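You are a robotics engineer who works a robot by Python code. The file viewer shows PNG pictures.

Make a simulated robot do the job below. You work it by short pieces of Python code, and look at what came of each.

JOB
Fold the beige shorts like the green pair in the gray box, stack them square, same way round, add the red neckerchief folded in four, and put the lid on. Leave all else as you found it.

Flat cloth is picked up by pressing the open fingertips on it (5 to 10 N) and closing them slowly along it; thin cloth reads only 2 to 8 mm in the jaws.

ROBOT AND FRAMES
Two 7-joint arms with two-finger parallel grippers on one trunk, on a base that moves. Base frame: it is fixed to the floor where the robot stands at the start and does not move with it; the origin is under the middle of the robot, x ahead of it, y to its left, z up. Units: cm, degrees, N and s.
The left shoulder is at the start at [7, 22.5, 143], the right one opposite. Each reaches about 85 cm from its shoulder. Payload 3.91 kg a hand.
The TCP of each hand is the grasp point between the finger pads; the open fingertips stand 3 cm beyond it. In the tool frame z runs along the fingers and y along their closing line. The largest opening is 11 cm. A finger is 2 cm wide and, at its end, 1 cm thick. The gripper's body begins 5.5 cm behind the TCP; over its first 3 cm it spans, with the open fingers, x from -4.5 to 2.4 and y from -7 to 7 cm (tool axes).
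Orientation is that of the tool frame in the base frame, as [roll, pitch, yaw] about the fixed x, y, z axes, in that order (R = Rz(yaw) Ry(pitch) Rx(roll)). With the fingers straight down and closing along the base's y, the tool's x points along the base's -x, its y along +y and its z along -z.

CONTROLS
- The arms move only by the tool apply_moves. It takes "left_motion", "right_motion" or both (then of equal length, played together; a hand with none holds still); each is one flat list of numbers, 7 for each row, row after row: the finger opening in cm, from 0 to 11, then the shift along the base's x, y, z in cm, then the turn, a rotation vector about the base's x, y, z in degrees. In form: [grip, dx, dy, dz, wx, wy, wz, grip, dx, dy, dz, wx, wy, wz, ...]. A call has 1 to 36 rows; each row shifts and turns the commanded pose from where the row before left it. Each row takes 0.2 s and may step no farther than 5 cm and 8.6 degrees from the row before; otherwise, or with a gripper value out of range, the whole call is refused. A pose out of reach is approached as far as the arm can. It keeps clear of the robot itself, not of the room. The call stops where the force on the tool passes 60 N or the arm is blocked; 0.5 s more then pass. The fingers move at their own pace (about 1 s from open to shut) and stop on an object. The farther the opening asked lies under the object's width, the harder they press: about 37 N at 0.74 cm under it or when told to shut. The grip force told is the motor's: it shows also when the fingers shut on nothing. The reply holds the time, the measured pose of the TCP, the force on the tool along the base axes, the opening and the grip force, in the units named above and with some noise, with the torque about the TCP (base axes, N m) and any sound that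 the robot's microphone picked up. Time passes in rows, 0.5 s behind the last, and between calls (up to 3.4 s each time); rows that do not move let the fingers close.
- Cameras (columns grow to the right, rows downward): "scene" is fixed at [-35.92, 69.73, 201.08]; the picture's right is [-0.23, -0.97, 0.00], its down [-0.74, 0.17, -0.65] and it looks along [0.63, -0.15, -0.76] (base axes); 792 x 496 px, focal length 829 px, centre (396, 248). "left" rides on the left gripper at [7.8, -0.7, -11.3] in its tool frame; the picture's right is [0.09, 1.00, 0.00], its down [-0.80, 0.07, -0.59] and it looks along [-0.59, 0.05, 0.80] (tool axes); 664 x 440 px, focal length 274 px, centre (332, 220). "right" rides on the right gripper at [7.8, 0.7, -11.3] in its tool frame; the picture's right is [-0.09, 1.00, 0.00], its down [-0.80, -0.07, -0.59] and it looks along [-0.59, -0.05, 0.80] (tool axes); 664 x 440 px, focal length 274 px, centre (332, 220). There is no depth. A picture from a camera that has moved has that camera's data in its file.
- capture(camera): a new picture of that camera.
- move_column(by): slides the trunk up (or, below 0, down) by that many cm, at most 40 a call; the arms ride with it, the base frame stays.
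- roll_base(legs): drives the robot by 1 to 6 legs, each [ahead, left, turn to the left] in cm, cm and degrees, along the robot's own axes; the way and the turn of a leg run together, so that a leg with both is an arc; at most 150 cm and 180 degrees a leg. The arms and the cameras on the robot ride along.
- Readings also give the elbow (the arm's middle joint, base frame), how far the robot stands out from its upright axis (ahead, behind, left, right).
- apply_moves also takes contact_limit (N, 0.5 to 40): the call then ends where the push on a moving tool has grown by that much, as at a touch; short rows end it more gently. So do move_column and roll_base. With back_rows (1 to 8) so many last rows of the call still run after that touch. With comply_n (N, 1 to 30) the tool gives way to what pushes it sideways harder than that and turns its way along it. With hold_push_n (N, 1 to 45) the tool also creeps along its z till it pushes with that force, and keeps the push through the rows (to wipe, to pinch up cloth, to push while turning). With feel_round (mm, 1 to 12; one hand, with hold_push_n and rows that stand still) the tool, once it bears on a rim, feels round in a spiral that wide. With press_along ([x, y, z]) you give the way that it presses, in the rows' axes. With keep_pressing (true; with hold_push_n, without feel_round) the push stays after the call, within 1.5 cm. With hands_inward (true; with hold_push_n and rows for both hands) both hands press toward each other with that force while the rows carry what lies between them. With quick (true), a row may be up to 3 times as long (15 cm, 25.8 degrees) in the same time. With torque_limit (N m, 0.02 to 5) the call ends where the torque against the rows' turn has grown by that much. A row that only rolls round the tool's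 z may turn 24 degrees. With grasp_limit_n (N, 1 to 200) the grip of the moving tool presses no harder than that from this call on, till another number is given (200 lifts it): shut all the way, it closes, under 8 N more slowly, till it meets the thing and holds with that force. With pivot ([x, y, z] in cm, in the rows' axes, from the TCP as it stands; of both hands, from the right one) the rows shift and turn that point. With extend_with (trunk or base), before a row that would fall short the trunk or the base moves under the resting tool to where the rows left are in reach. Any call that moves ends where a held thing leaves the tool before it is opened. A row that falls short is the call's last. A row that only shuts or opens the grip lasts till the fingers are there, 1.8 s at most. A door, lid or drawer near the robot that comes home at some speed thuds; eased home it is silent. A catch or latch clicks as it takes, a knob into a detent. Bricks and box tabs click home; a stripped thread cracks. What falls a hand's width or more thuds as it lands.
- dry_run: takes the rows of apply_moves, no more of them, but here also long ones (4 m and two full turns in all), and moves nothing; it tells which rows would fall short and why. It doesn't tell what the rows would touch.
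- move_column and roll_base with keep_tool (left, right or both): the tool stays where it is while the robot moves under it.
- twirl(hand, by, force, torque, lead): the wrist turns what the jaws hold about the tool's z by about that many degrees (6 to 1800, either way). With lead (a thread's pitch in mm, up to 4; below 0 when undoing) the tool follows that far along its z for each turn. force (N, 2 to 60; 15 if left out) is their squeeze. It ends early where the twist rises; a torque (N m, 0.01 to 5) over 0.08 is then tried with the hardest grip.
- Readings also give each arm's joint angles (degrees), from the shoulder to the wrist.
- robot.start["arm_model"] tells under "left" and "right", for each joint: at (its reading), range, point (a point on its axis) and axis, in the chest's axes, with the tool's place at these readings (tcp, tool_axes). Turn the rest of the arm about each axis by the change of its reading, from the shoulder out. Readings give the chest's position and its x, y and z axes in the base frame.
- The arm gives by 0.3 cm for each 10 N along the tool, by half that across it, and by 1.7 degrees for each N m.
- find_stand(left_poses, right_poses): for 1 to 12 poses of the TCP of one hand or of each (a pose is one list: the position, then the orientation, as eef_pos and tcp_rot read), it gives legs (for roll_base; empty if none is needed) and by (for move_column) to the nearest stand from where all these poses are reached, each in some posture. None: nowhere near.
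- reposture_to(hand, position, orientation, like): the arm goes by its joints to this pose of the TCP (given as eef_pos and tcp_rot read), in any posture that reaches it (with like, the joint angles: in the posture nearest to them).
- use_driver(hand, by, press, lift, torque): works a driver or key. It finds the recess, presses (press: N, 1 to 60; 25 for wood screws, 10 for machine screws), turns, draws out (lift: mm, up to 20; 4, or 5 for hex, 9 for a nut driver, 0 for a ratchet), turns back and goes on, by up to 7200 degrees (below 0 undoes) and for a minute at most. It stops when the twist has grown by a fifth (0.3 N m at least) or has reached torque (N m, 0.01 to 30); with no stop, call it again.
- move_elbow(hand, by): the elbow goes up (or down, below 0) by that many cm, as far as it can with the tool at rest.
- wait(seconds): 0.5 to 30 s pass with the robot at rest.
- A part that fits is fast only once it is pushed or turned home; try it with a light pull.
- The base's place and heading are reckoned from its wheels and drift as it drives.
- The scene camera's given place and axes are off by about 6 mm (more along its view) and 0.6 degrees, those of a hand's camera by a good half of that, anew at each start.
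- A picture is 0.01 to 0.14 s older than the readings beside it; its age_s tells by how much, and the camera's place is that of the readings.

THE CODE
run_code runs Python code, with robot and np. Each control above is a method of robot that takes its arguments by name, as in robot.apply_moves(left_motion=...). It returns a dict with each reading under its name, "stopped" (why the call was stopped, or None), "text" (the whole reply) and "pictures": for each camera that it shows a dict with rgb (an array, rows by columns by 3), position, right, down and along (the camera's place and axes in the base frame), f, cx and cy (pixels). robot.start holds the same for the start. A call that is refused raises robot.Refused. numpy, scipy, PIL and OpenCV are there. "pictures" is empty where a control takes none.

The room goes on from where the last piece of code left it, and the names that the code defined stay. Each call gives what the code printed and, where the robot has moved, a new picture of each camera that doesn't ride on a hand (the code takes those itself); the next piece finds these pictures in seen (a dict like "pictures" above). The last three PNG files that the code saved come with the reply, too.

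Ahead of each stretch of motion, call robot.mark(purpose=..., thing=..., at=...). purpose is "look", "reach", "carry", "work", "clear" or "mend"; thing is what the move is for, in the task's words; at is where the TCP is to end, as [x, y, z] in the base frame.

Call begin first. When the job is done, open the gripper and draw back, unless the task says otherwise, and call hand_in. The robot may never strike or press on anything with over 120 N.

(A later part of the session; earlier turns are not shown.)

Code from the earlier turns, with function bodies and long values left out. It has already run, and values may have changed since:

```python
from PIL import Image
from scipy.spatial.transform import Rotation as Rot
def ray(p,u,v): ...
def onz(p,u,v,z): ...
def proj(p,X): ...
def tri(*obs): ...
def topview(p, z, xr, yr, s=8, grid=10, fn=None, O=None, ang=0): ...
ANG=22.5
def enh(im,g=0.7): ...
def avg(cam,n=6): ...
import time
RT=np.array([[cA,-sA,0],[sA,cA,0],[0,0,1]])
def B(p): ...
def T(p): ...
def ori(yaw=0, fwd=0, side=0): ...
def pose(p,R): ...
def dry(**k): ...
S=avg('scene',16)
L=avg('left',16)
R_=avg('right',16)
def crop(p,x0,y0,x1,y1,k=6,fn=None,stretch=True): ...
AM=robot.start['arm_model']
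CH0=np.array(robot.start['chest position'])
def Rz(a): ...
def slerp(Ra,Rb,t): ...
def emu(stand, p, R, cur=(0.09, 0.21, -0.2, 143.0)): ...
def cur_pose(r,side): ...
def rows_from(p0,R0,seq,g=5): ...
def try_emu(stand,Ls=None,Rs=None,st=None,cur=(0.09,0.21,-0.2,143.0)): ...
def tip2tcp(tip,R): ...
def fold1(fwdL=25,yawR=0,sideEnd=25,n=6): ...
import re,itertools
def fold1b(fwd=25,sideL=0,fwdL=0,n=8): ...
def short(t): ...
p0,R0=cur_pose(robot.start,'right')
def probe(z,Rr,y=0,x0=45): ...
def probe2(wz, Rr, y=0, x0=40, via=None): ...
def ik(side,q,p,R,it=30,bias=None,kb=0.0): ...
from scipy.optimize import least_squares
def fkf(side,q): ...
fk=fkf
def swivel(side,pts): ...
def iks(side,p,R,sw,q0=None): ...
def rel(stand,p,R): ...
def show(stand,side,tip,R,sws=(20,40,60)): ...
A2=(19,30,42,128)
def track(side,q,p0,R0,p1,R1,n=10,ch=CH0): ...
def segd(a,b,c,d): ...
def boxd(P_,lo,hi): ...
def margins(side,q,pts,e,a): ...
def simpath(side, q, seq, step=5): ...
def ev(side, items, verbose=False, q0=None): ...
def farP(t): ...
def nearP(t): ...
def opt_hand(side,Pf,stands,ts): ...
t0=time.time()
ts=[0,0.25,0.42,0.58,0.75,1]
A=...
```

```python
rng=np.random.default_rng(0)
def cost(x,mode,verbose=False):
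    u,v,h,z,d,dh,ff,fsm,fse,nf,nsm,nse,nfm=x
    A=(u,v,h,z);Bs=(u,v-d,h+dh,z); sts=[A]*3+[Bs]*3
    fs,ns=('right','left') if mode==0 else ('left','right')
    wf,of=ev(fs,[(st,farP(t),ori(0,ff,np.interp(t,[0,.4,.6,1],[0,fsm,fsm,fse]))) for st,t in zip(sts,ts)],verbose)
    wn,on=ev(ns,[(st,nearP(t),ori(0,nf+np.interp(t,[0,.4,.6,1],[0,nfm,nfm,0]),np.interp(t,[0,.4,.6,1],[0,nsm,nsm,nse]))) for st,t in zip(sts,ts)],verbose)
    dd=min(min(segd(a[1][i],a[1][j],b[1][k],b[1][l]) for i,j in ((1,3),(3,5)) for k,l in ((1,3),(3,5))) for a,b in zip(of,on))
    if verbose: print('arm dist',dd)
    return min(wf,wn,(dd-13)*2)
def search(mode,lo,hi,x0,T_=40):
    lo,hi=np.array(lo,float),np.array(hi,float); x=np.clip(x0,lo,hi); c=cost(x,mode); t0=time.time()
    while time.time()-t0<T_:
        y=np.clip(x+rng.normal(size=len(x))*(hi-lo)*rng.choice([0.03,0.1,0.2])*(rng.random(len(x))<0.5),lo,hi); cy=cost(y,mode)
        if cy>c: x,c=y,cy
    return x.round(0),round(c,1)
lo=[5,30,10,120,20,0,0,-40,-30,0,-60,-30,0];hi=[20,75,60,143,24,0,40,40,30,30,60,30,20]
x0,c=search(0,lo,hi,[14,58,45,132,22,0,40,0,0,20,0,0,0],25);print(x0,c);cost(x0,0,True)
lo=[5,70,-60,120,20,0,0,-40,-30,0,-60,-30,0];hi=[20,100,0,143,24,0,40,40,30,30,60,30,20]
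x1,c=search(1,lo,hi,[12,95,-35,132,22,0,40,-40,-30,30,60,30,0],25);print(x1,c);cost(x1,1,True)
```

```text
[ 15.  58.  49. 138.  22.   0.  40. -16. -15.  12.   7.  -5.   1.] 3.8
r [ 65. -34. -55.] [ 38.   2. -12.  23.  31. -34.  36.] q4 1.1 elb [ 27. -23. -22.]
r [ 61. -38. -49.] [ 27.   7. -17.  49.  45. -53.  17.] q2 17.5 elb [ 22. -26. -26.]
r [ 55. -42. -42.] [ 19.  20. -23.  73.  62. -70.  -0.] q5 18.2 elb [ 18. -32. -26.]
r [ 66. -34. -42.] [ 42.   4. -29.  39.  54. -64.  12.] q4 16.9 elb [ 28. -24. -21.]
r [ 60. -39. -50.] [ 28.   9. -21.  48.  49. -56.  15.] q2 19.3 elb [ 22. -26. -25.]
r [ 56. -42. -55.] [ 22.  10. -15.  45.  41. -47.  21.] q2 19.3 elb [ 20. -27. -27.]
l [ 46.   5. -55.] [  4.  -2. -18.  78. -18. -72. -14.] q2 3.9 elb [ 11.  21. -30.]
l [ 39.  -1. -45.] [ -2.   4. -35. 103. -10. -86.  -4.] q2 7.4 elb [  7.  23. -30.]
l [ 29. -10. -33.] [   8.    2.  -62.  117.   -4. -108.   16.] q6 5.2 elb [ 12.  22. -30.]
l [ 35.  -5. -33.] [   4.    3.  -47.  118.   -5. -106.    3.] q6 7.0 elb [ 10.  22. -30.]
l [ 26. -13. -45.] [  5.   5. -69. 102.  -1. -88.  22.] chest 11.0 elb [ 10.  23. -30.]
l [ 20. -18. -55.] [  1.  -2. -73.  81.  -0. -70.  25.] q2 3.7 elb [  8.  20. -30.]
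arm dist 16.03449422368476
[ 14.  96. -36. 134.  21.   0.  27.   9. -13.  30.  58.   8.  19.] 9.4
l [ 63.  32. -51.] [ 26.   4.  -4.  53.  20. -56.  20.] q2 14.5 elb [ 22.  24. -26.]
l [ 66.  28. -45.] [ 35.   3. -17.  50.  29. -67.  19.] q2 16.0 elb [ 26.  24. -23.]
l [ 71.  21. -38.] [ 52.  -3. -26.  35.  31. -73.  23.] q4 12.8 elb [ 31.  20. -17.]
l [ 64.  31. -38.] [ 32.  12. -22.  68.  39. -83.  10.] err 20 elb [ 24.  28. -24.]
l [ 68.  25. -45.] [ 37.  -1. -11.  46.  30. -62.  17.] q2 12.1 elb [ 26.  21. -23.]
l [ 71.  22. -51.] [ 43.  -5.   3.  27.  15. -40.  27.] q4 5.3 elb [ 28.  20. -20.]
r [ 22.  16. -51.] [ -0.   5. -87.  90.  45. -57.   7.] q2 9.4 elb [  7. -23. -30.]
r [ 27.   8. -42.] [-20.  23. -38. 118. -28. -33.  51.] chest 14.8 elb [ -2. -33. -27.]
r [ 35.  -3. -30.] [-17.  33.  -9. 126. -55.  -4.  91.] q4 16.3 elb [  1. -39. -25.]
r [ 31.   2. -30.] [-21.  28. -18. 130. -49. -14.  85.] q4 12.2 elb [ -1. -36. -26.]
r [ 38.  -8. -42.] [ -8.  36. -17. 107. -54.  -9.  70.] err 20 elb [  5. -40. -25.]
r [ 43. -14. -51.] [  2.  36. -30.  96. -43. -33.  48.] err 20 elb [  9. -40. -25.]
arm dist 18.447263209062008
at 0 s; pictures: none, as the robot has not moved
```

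```python
VC=67.3
def plan(x):
    u,v,h,z,a,b,ff,fsm,fse,nf,nsm,nse=x
    A=(u,v,h,z)
    n1,n2=np.array([42.5,VC+a,99.5]),np.array([42.5,VC-a,99.5]); f1,f2=np.array([85.5,VC+b,92]),np.array([85.5,VC-b,92])
    dh=2*np.degrees(np.arctan((a-b)/43)); pb=Rz(dh)@(np.array([u,v,0])-n1*[1,1,0])+n2*[1,1,0]
    Bs=(pb[0],pb[1],h+dh,z)
    F=[(A,(85.5,84.5,88),ori(0,ff,0)),(A,(85.5,84.5,80.3),ori(0,ff,0)),(A,f1,ori(-dh/2,ff,fsm)),(Bs,f2,ori(dh/2,ff,fsm)),(Bs,(85.5,51.5,81.5),ori(0,ff,fse)),(Bs,(85.5,46,82),ori(0,ff,fse))]
    N=[(A,(42.5,96.5,88),ori(0,nf,0)),(A,(42.5,96.5,80.3),ori(0,nf,0)),(A,n1,ori(-dh/2,nf,nsm)),(Bs,n2,ori(dh/2,nf,nsm)),(Bs,(42.5,39.5,81.5),ori(0,nf,nse)),(Bs,(42.5,34,82),ori(0,nf,nse))]
    return A,Bs,F,N
def cost(x,mode,verbose=False):
    A,Bs,F,N=plan(x)
    wf,of=ev('right',F,verbose); wn,on=ev('left',N,verbose)
    dd=min(min(segd(a[1][i],a[1][j],b[1][k],b[1][l]) for i,j in ((1,3),(3,5)) for k,l in ((1,3),(3,5))) for a,b in zip(of,on))
    if verbose: print('arm dist',dd,A,np.round(Bs,1))
    return min(wf,wn,(dd-13)*2)-0.05*x[6]-0.05*x[9]
lo=[5,30,10,120,8,5,0,-10,0,0,-10,0];hi=[18,75,60,143,14,9,35,20,20,25,20,20]
for s in range(2):
    x0,c=search(0,lo,hi,[15,58,45,132,13,8,30,0,0,10,0,0],20);print(x0,c);cost(x0,0,True)
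```

```text
[ 18.  63.  49. 143.  14.   7.  24.   2.   0.   0.   6.   0.] 3.6
r [ 59. -36. -52.] [ 23.   6.  -2.  56.  25. -61.  25.] q2 15.4 elb [ 20. -26. -27.]
r [ 59. -36. -60.] [ 32.   4.   0.  30.  19. -44.  31.] q4 8.3 elb [ 24. -25. -24.]
r [ 52. -43. -48.] [  9.   9.   6.  79.  29. -70.  23.] q2 16.1 elb [ 13. -28. -29.]
r [ 52. -43. -48.] [  9.   9.   6.  79.  29. -70.  23.] q2 16.1 elb [ 13. -28. -29.]
r [ 44. -46. -59.] [  3.   5.  15.  69.  27. -55.  28.] q2 10.8 elb [ 10. -26. -30.]
r [ 39. -48. -58.] [ -5.   4.  21.  78.  23. -56.  27.] q2 5.0 elb [  6. -25. -30.]
l [ 41.   3. -52.] [  3.  -1. -26.  85. -13. -88.  -9.] q2 4.7 elb [ 10.  21. -30.]
l [ 41.   3. -60.] [  7.  -0. -30.  69. -11. -75.  -8.] q2 6.2 elb [ 12.  21. -30.]
l [ 29.  -7. -41.] [   3.    3.  -56.  107.   -8. -106.    5.] q6 6.5 elb [  9.  22. -30.]
l [ 29.  -7. -41.] [   3.    3.  -56.  107.   -8. -106.    5.] q6 6.5 elb [  9.  22. -30.]
l [ 17. -12. -58.] [  1.   2. -73.  80.  -6. -78.  12.] q2 7.5 elb [  8.  22. -30.]
l [ 12. -14. -58.] [  0.   1. -82.  79.  -2. -79.  16.] q2 5.7 elb [  7.  21. -30.]
arm dist 15.718460441124684 (np.float64(18.0), np.float64(63.0), np.float64(49.0), np.float64(143.0)) [ 25.1  28.2  67.5 143. ]
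[ 18.  64.  46. 143.  14.   6.  24.   1.   0.   4.  10.   7.] 2.6
r [ 60. -33. -52.] [ 24.   4.  -4.  55.  25. -60.  25.] q2 14.3 elb [ 21. -25. -26.]
r [ 60. -33. -60.] [ 34.   3.  -2.  27.  19. -42.  32.] q4 5.0 elb [ 25. -24. -24.]
r [ 53. -41. -48.] [ 10.   9.   3.  78.  31. -71.  22.] q2 16.7 elb [ 14. -28. -29.]
r [ 53. -41. -48.] [ 10.   9.   3.  78.  31. -71.  22.] q2 16.7 elb [ 14. -28. -29.]
r [ 44. -45. -59.] [  2.   4.  14.  70.  28. -56.  28.] q2 10.0 elb [ 10. -25. -30.]
r [ 39. -47. -58.] [ -6.   3.  20.  79.  24. -56.  27.] q2 3.9 elb [  5. -25. -30.]
l [ 40.   5. -52.] [ -3.   1. -24.  91. -14. -84.  -9.] q2 4.0 elb [  7.  22. -30.]
l [ 40.   5. -60.] [  1.   2. -27.  76. -11. -72.  -8.] q2 7.2 elb [  9.  22. -30.]
l [ 29.  -6. -41.] [   6.   10.  -63.  112.   -3. -103.    9.] chest 9.3 elb [ 11.  26. -30.]
l [ 29.  -6. -41.] [   6.   10.  -63.  112.   -3. -103.    9.] chest 9.3 elb [ 11.  26. -30.]
l [ 16. -11. -59.] [  8.   7. -88.  83.  -0. -76.  21.] q2 13.7 elb [ 11.  24. -30.]
l [ 11. -13. -58.] [  7.   3. -96.  82.   4. -78.  25.] q2 9.9 elb [ 10.  22. -30.]
arm dist 15.579231628245145 (np.float64(18.0), np.float64(64.0), np.float64(46.0), np.float64(143.0)) [ 25.9  28.3  67.1 143. ]
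at 0 s; pictures: none, as the robot has not moved
```

```python
def plan(x):
    u,v,h,z,a,d,ff,fsm,fse,nf,nsm,nse=x
    A=(u,v,h,z); Bs=(u,v-d,h,z)
    n1,n2=np.array([42.5,VC+a,99.5]),np.array([42.5,VC+a-d,99.5]); f1,f2=np.array([85.5,VC+d/2,90.5]),np.array([85.5,VC-d/2,90.5])
    F=[(A,(85.5,84.5,88),ori(0,ff,0)),(A,(85.5,84.5,80.3),ori(0,ff,0)),(A,f1,ori(0,ff,fsm)),(Bs,f2,ori(0,ff,fsm)),(Bs,(85.5,51.5,81.5),ori(0,ff,fse)),(Bs,(85.5,47,82),ori(0,ff,fse))]
    N=[(A,(42.5,96.5,88),ori(0,nf,0)),(A,(42.5,96.5,80.3),ori(0,nf,0)),(A,n1,ori(0,nf,nsm)),(Bs,n2,ori(0,nf,nsm)),(Bs,(42.5,39.5,81.5),ori(0,nf,nse)),(Bs,(42.5,35,82),ori(0,nf,nse))]
    return A,Bs,F,N
lo=[5,30,10,120,8,18,0,-10,0,0,-10,-15];hi=[18,75,55,143,15,22,35,20,20,25,20,20]
x0,c=search(0,lo,hi,[15,58,45,138,13,21,30,0,0,10,0,0],20);print(x0,c);cost(x0,0,True)
plan1=plan
def plan(x):
    u,v,h,z,s,d,ff,fsm,fse,nf,nsm,nse,du,dh=x
    A=(u,v,h,z); Bs=(min(u+du,18),v-d,min(h+dh,55),z)
    n1=np.array([42.5,VC+28*s,99.5]); f1=np.array([85.5,VC+16*s,91.5])
    F=[(A,(85.5,84.5,88),ori(0,ff,0)),(A,(85.5,84.5,80.3),ori(0,ff,0)),(A,f1,ori(0,ff,fsm)),(Bs,f1,ori(0,ff,fsm)),(Bs,(85.5,51.5,81.5),ori(0,ff,fse)),(Bs,(85.5,47,82),ori(0,ff,fse))]
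    N=[(A,(42.5,96.5,88),ori(0,nf,0)),(A,(42.5,96.5,80.3),ori(0,nf,0)),(A,n1,ori(0,nf,nsm)),(Bs,n1,ori(0,nf,nsm)),(Bs,(42.5,39.5,81.5),ori(0,nf,nse)),(Bs,(42.5,35,82),ori(0,nf,nse))]
    return A,Bs,F,N
lo=[5,30,10,120,-.5,10,0,-10,0,0,-10,-15,-10,-15];hi=[18,75,55,143,.5,45,35,20,20,25,20,20,10,20]
x2,c=search(0,lo,hi,[15,58,45,138,0,30,30,0,0,10,0,0,0,0],25);print(x2,c);cost(x2,0,True)
```

```text
[ 18.  58.  50. 141.  13.  22.  27.   6.   0.   9.   6.  -5.] -0.1
r [ 63. -34. -50.] [ 28.   5.  -8.  51.  29. -60.  28.] q2 15.7 elb [ 23. -25. -25.]
r [ 63. -34. -58.] [ 39.   3.  -6.  21.  21. -42.  37.] q4 -0.5 elb [ 27. -24. -22.]
r [ 58. -38. -48.] [ 14.   6.   4.  74.  24. -63.  23.] q2 14.0 elb [ 16. -26. -28.]
r [ 58. -38. -48.] [ 14.   6.   4.  74.  24. -63.  23.] q2 14.0 elb [ 16. -26. -28.]
r [ 54. -41. -57.] [ 14.   7.   5.  59.  22. -52.  25.] q2 15.1 elb [ 16. -26. -28.]
r [ 51. -44. -56.] [  7.   8.  10.  68.  18. -54.  23.] q2 14.6 elb [ 12. -27. -29.]
l [ 45.   6. -50.] [  1.  -3. -15.  89. -21. -83. -15.] q2 2.1 elb [  9.  20. -30.]
l [ 45.   6. -58.] [  4.  -0. -19.  74. -17. -70. -14.] q2 5.9 elb [ 11.  22. -30.]
l [ 32.  -4. -39.] [   0.    7.  -50.  115.   -7. -101.    7.] chest 12.2 elb [  8.  25. -30.]
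l [ 32.  -4. -39.] [   0.    7.  -50.  115.   -7. -101.    7.] chest 12.2 elb [  8.  25. -30.]
l [ 18. -16. -57.] [ -2.   1. -72.  82.  -1. -70.  22.] q2 4.6 elb [  6.  21. -30.]
l [ 15. -19. -56.] [ -1.  -3. -78.  79.   4. -71.  25.] q2 1.6 elb [  7.  19. -30.]
arm dist 14.217331586587559 (np.float64(18.0), np.float64(58.0), np.float64(50.0), np.float64(141.0)) [ 18.  36.  50. 141.]
[ 18.  58.  51. 141.   0.  23.  31.   2.   3.  10.   4.  -2.   3.  -2.] -0.2
r [ 62. -35. -50.] [ 26.   6. -10.  53.  32. -57.  28.] q2 16.1 elb [ 22. -25. -26.]
r [ 62. -35. -58.] [ 35.   3.  -8.  26.  24. -40.  38.] q4 4.2 elb [ 25. -24. -23.]
r [ 48. -45. -47.] [ -2.  10.  12.  91.  20. -64.  22.] q2 13.4 elb [  8. -28. -30.]
r [ 67. -29. -47.] [ 37.   2. -16.  44.  30. -58.  34.] q2 14.9 elb [ 26. -23. -23.]
r [ 55. -39. -57.] [ 13.   8.  -0.  60.  19. -48.  33.] q2 16.4 elb [ 15. -27. -29.]
r [ 52. -42. -56.] [  6.  10.   5.  68.  16. -49.  32.] q2 16.3 elb [ 12. -28. -29.]
l [ 45.   6. -50.] [  1.  -3. -15.  89. -21. -82. -15.] q2 1.8 elb [  9.  20. -30.]
l [ 45.   6. -58.] [  4.  -0. -19.  74. -18. -69. -15.] q2 5.6 elb [ 11.  21. -30.]
l [ 22. -13. -39.] [   7.    4.  -76.  111.    3. -102.   21.] chest -1.3 elb [ 11.  23. -30.]
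l [ 40.   3. -39.] [ -3.   2. -31. 113.  -0. -99. -18.] q2 5.4 elb [  7.  23. -30.]
l [ 19. -15. -57.] [ -3.   1. -73.  82.  12. -70.  12.] q2 4.4 elb [  6.  21. -30.]
l [ 16. -18. -56.] [ -2.  -3. -80.  79.  17. -71.  15.] q2 1.3 elb [  6.  19. -30.]
arm dist 15.425204598394764 (np.float64(18.0), np.float64(58.0), np.float64(51.0), np.float64(141.0)) [ 18.  35.  49. 141.]
at 0 s; pictures: none, as the robot has not moved
```

```python
ST=dict(robot.start)
Wm=np.eye(3); Wt=np.zeros(3)   # true_T = Wm @ T(odo) + Wt
def toT(p): return Wm@(RT.T@np.asarray(p,float))+Wt
def toB(p): return RT@(Wm.T@(np.asarray(p,float)-Wt))
def RtoT(R): return Wm@RT.T@R
def RtoB(R): return RT@Wm.T@R
def hp(side):
    p,R=cur_pose(ST,side); return toT(p),RtoT(R)
def tip(side):
    p,R=hp(side); return p+3*R[:,2]
def stand():
    x,y,h=ST['robot x, y, heading']; p=toT([x,y,0]); return (p[0],p[1],h-ANG+np.degrees(np.arctan2(Wm[1,0],Wm[0,0])),ST['chest position'][2])
def picT(p,cam):
    p=dict(p)
    if cam=='scene':
        for k in ('position','right','down','along'): p[k]=RT.T@np.array(p[k])
    else:
        p['position']=toT(p['position'])
        for k in ('right','down','along'): p[k]=RtoT(np.array(p[k]))
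    return p
def pic(cam,n=4): return picT(avg(cam,n),cam)
def upd(r,quiet=False):
    for k,v in r.items():
        if k not in ('pictures',): ST[k]=v
    if not quiet: status(r)
    return r
def status(r=None):
    r=r or ST
    print('t',ST['clock'],'stopped:',r.get('stopped'),'stand',np.round(stand(),1))
    for s in ('left','right'):
        print(' ',s,'tip',tip(s).round(2),'F',np.round(RtoT(np.array(ST[s+'_contact_force'])),1),'gap',ST[s+'_finger_gap'],'gf',ST[s+'_grasp_force'],'q',np.round(ST[s+'_joint angles']).astype(int).tolist())
    known=('clock','left_','right_','trunk travel','robot x','stands out','chest')
    ex=[l for l in r.get('text','').split('\n') if l and not l.startswith(known)]
    if ex: print('  ',ex)
GR={'left':11.,'right':11.}
from scipy.interpolate import PchipInterpolator
def mkrows(W,vmax=3.5,wmax=7,ease=True,n=None,smooth=True):
    # W: {side:[(tip,R,grip),...]} equal counts; returns rows per side
    sides=list(W); K=len(W[sides[0]]); full={}
    for s in sides:
        p,R=hp(s); L_=[(p,R,GR[s])]
        for tp,Rr,g in W[s]:
            Rr=L_[-1][1] if Rr is None else Rr; g=L_[-1][2] if g is None else g
            L_.append((L_[-1][0] if tp is None else tip2tcp(tp,Rr),Rr,g))
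        full[s]=L_
    d=[max(max(np.linalg.norm(full[s][i+1][0]-full[s][i][0])/vmax,np.degrees(Rot.from_matrix(full[s][i+1][1]@full[s][i][1].T).magnitude())/wmax,0.3) for s in sides) for i in range(K)]
    kn=np.r_[0,np.cumsum(d)]
    N=n or max(1,int(np.ceil(kn[-1]+(2 if ease else 0))))
    while True:
        if ease and N>=4:
            w=np.ones(N); w[0]=w[-1]=0.35
            if N>=8: w[1]=w[-2]=0.7
        else: w=np.ones(N)
        tt=np.cumsum(w)/w.sum()*kn[-1]; out={}; ok=True
        for s in sides:
            Ps=np.array([a[0] for a in full[s]])
            pp=PchipInterpolator(kn,Ps)(tt) if (smooth and K>1) else np.stack([np.interp(tt,kn,Ps[:,j]) for j in range(3)],1)
            rows=[]; pa,Ra=full[s][0][:2]
            for t,p in zip(tt,pp):
                i=min(np.searchsorted(kn,t-1e-9)-1,K-1); f=(t-kn[i])/(kn[i+1]-kn[i])
                Rr=slerp(full[s][i][1],full[s][i+1][1],f); g=full[s][i][2]+(full[s][i+1][2]-full[s][i][2])*f
                dp=RtoB(p-pa); dw=RtoB(Rot.from_matrix(Rr@Ra.T).as_rotvec(degrees=True))
                if np.linalg.norm(dp)>4.95 or np.linalg.norm(dw)>8.5: ok=False
                rows.append([float(np.clip(g,0,11)),*dp,*dw]); pa,Ra=p,Rr
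            out[s]=rows
        if ok: return out
        N+=1
def flat(rows): return {s+'_motion':[float(x) for x in np.ravel(r)] for s,r in rows.items()}
def run(rows,quiet=False,**k):
    N=len(next(iter(rows.values())))
    for a in range(0,N,36):
        r=robot.apply_moves(**flat({s:v[a:a+36] for s,v in rows.items()}),**k); upd(r,True)
        if r['stopped']: break
    for s,v in rows.items(): GR[s]=v[-1][0]
    if not quiet: status(r)
    return r
def go(L=None,R=None,test=False,check=True,vmax=3.5,wmax=7,n=None,ease=True,smooth=True,**k):
    W={s:w for s,w in (('left',L),('right',R)) if w is not None}
    rows=mkrows(W,vmax,wmax,ease,n,smooth)
    if test or check:
        t=robot.dry_run(**flat({s:v[:36] for s,v in rows.items()}))['text']
        if test or 'short' in t:
            print('DRY',len(next(iter(rows.values()))),'rows:',t); return None
    return run(rows,**k)
def mark(purpose,thing,at): robot.mark(purpose=purpose,thing=thing,at=[float(x) for x in toB(at).round(1)])
def leg_to(a,b):
    D=Rz(-a[2])@np.array([b[0]-a[0],b[1]-a[1],0]); th=np.radians(b[2]-a[2])
    if abs(th)>1e-4:
        V=np.array([[np.sin(th),-(1-np.cos(th))],[1-np.cos(th),np.sin(th)]])/th; D[:2]=np.linalg.solve(V,D[:2])
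    return [float(round(D[0],2)),float(round(D[1],2)),float(round(b[2]-a[2],2))]
def carry_over(st_from,st_to,p,R):
    M=Rz(st_to[2]-st_from[2]); return M@(np.array(p,float)-[st_from[0],st_from[1],st_from[3]])+[st_to[0],st_to[1],st_to[3]],M@R
status()
A=(19,60,48,143)
pL,RL=carry_over(A,stand(),(39,96.5,95),ori(0,8,0)); pR,RR=carry_over(A,stand(),(82,84.5,95),ori(0,25,0))
print(pL,pR)
go([(pL,RL,4.5)],[(pR,RR,4.5)],test=True)
```

```text
t 0.0 stopped: None stand [  0.2   0.2 -22.7 143. ]
  left tip [56.31 24.56 93.71] F [0. 0. 0.] gap 10.99 gf 0.0 q [6, 3, 35, 90, -12, -97, -22]
  right tip [ 35.24 -12.99  96.64] F [0. 0. 0.] gap 10.99 gf 0.1 q [1, -1, -38, 100, 0, -102, 38]
[41.22253527 -6.6526705  95.01      ] [ 44.10904273 -51.20228414  95.01      ]
DRY 13 rows: every row is in reach
at 0 s; pictures: scene
```

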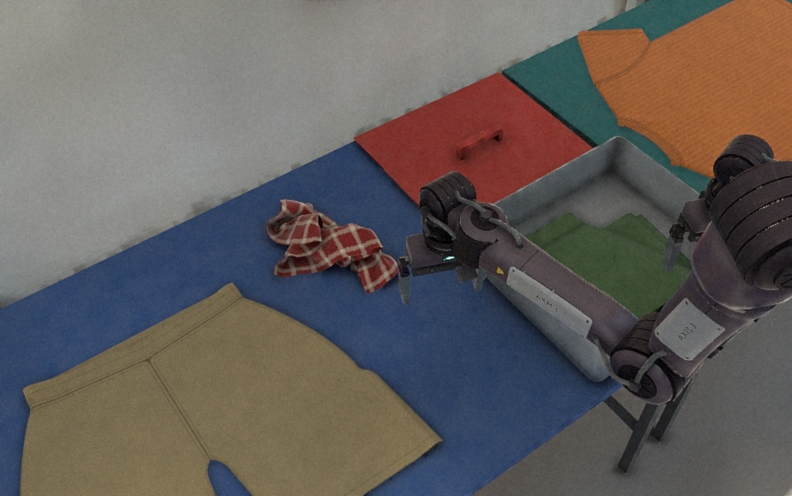

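```python
mark('reach','beige shorts',pL+[0,0,3])
go([(pL,RL,4.5)],[(pR,RR,4.5)])
L1=pic('left',8);R1=pic('right');S1=pic('scene',8)
crop(L1,0,0,664,440,2,'a.png',False); crop(R1,0,0,664,440,2,'b.png',False)
Image.fromarray(enh(topview(L1,82,(28,75),(-36,14),s=18,grid=5))).save('c.png')
```

```text
t 4.3 stopped: None stand [  0.2   0.2 -22.7 143. ]
  left tip [41.01 -6.71 95.08] F [-0.3 -1.1 -0.1] gap 4.39 gf 0.1 q [-10, -5, -10, 108, -23, -93, -17]
  right tip [ 44.04 -51.23  95.09] F [-0.1  1.3  0.4] gap 4.39 gf 0.1 q [19, 15, -18, 76, 14, -79, 50]
   ["left joints allow a turn about the tool's z of: [70.0, -260.0]", "right joints allow a turn about the tool's z of: [140.0, -360.0]"]
at 4 s; pictures: scene, a.png, b.png, c.png
```

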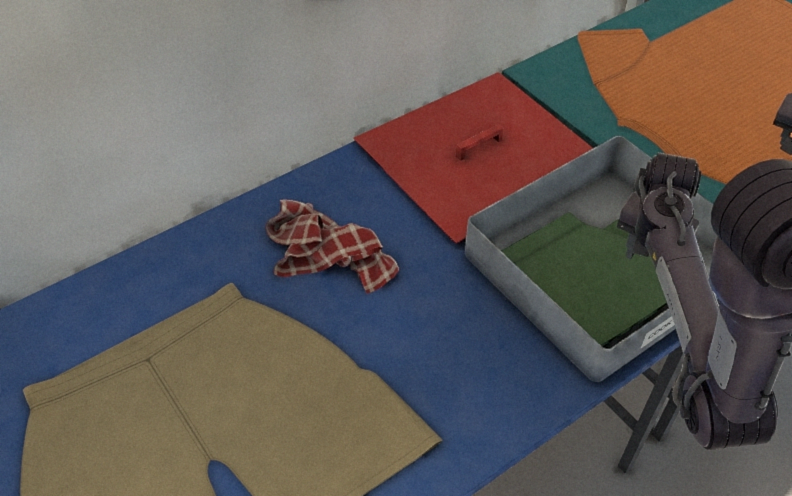

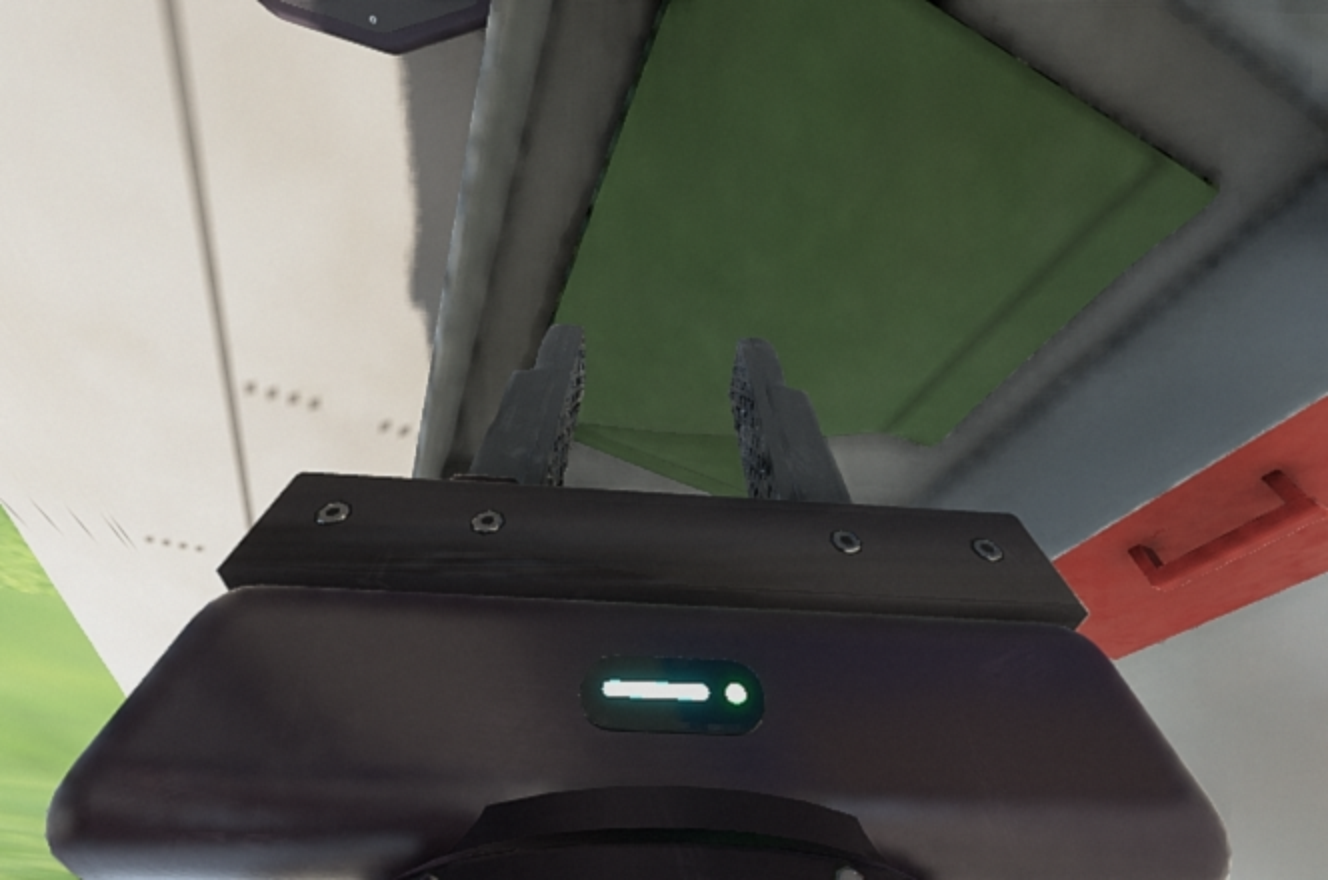

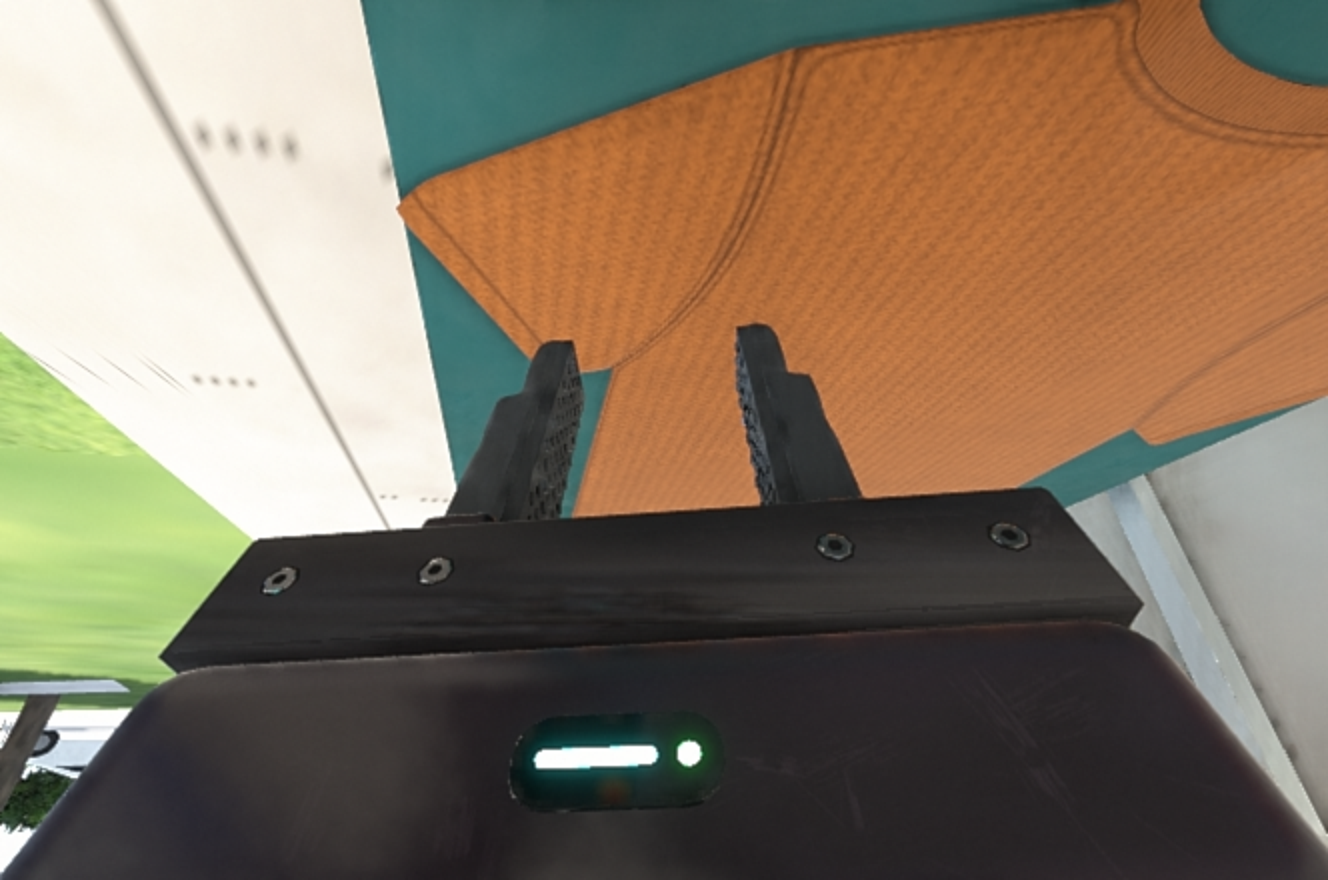

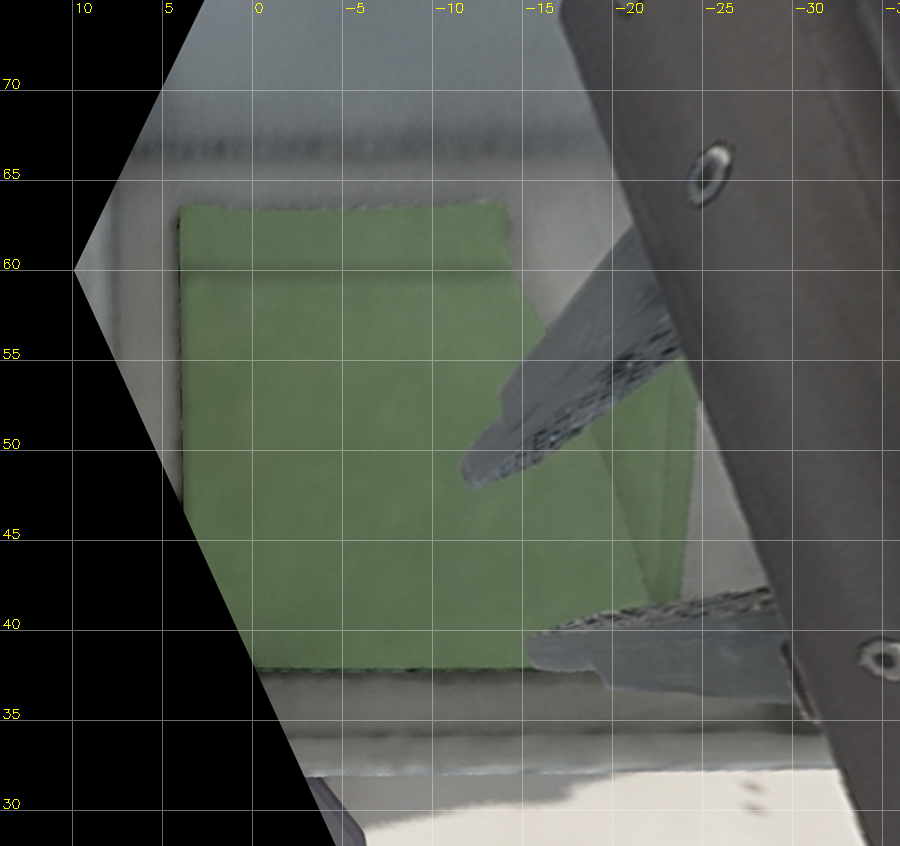

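```python
S0,L0,R0p=picT(S,'scene'),picT(L,'left'),picT(R_,'right')
crop(S1,440,120,720,400,5,'a.png'); crop(S1,345,60,605,260,5,'b.png'); crop(S1,255,185,415,305,9,'c.png')
```

```text
at 4 s; pictures: a.png, b.png, c.png
```

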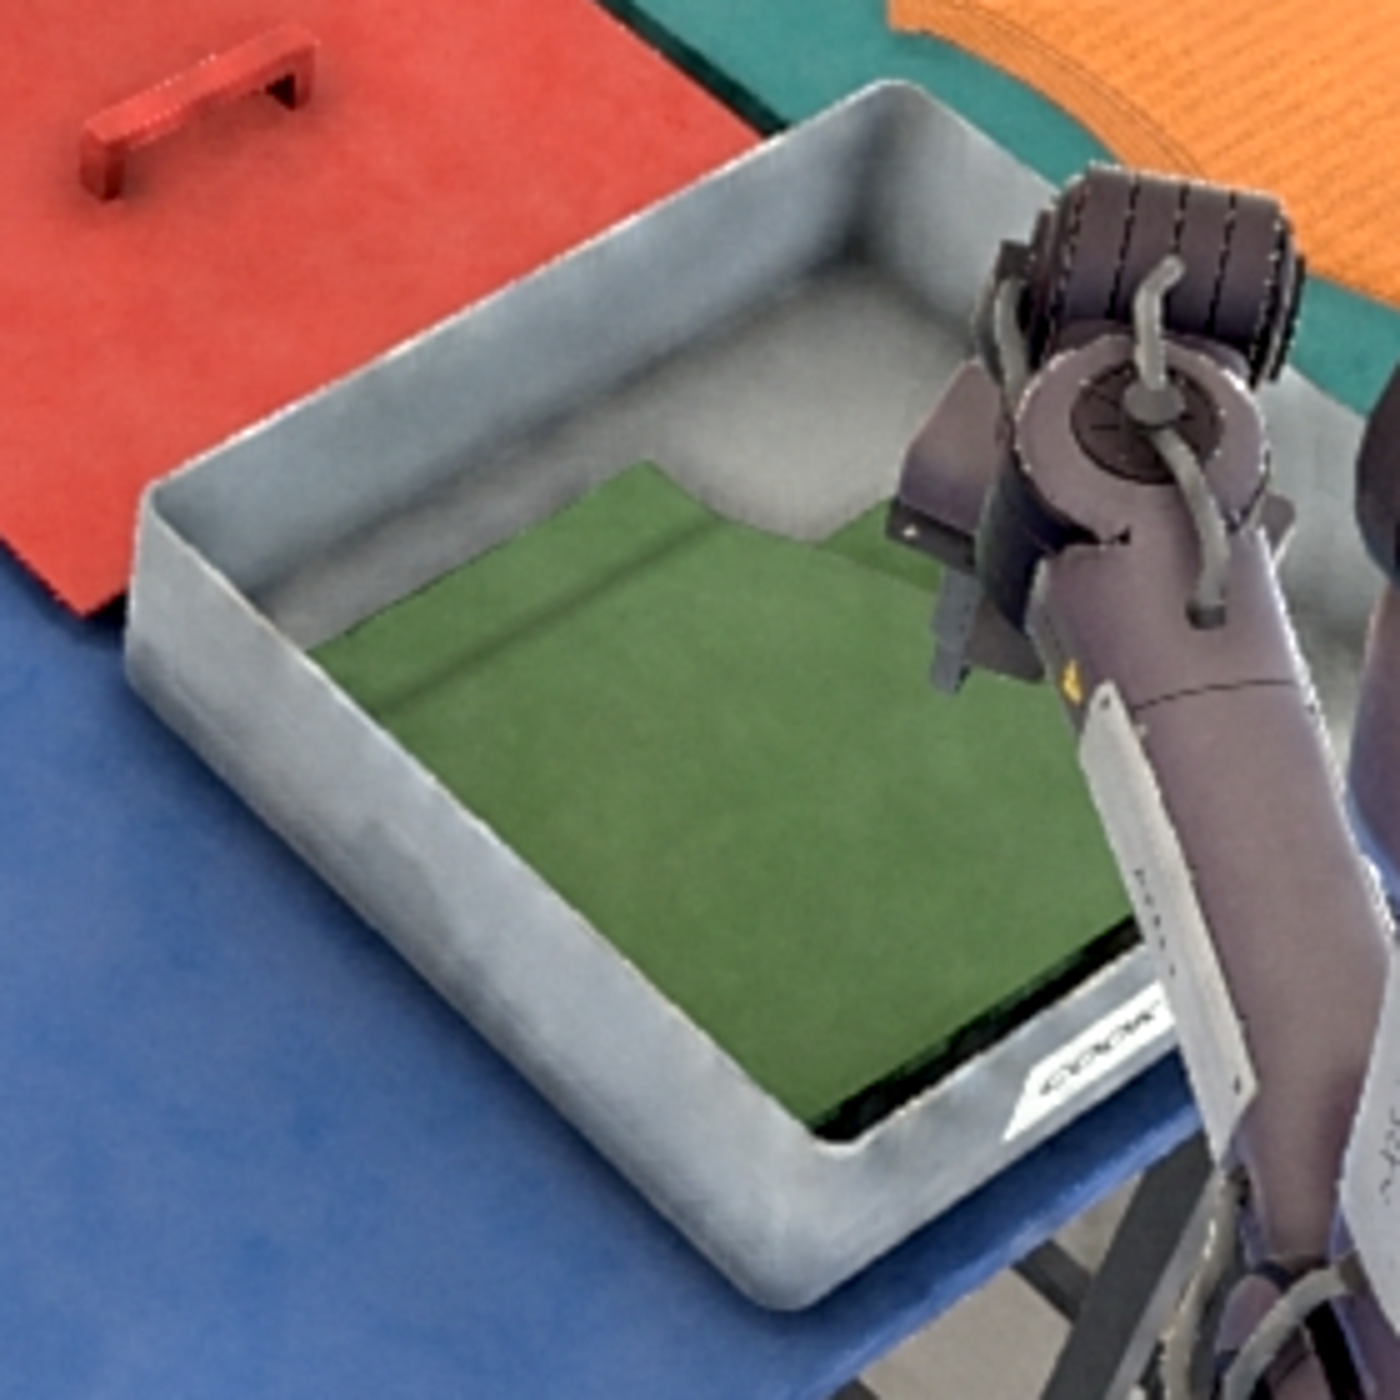

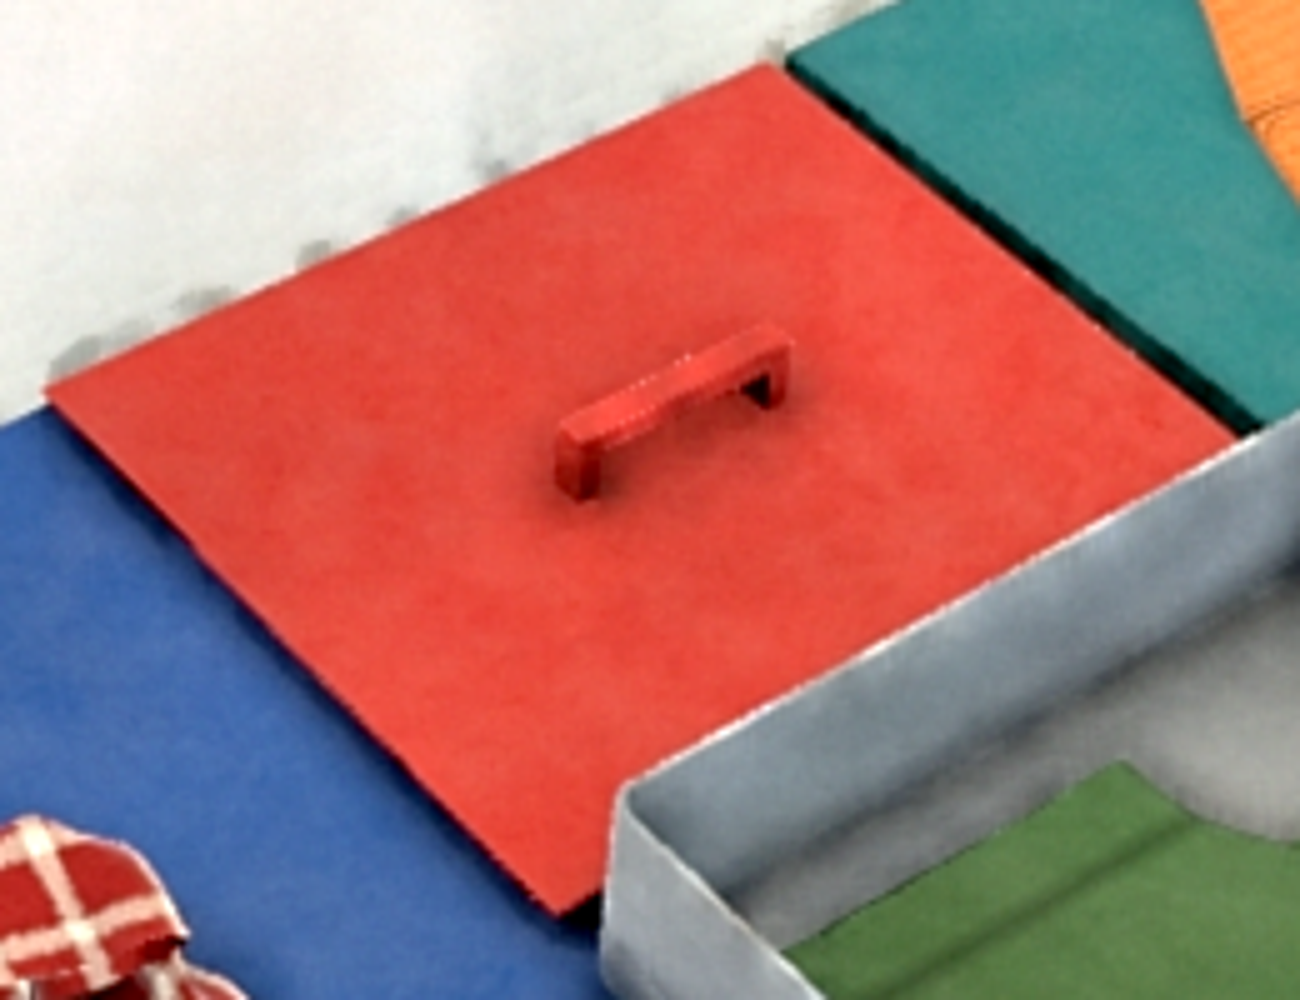

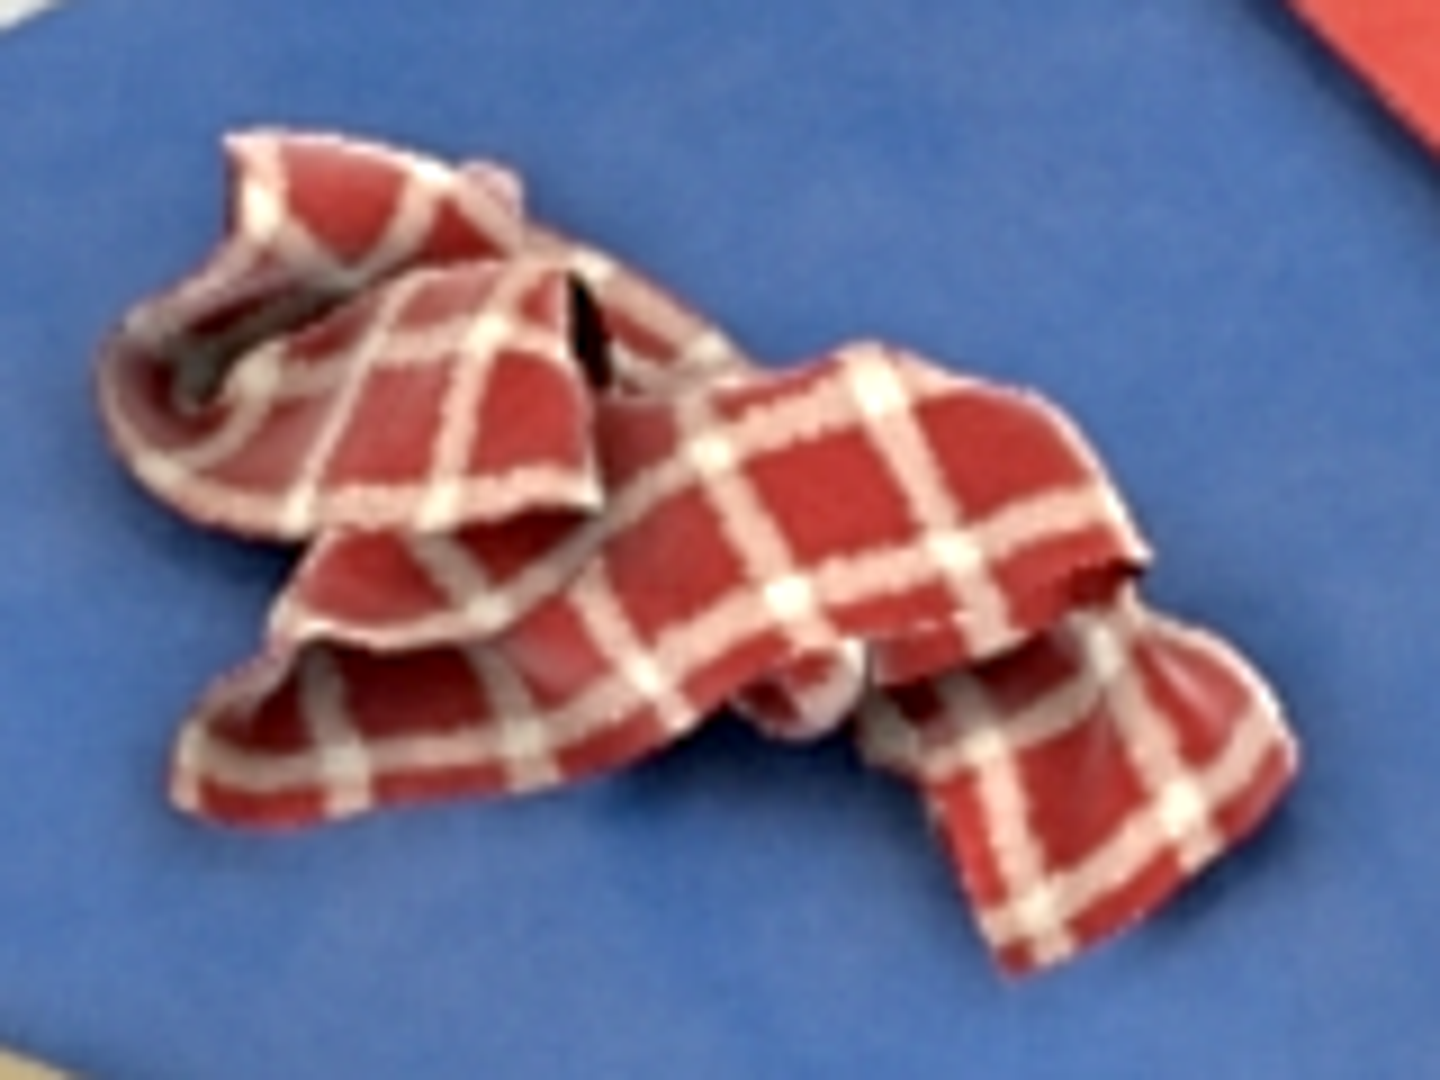

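```python
def cp(x0,y0,k): return lambda x,y:(x0+x/k-0.5+0.5/k*0,y0+y/k-0.5)
f=cp(440,120,5)
for nm,xy in dict(nl=(840,1155),fl=(148,490),fr=(890,80)).items(): print('rim',nm,onz(S1,*f(*xy),90).round(1))
f=cp(345,60,5)
for nm,xy in dict(fl=(47,392),fr=(770,62),nl=(556,916)).items(): print('lid',nm,onz(S1,*f(*xy),81.3).round(1))
mid=(8,32,12)
lg=leg_to(stand(),mid);print(lg)
mark('reach','beige shorts',carry_over(stand(),(*mid,143),*hp('left'))[0])
upd(robot.roll_base(legs=[lg]))
L2=pic('left');R2=pic('right');S2=pic('scene',8)
crop(L2,0,0,664,440,2,'a.png',False); crop(R2,0,0,664,440,2,'b.png',False)
```

```text
rim nl [33.4  8.  90. ]
rim fl [68.7  7.8 90. ]
rim fr [ 68.7 -30.2  90. ]
lid fl [107.    7.7  81.3]
lid fr [106.3 -32.2  81.3]
lid nl [71.   8.5 81.3]
[4.91, 32.93, 34.7]
t 7.1 stopped: None stand [  7.3  31.7  11.1 143. ]
  left tip [45.6  48.78 95.03] F [-0.3  0.4 -0.5] gap 4.39 gf 0.1 q [-10, -4, -10, 108, -23, -92, -17]
  right tip [72.67 13.25 95.07] F [ 0.4 -1.   0. ] gap 4.39 gf 0.1 q [19, 15, -18, 76, 14, -79, 50]
at 7 s; pictures: scene, a.png, b.png
```

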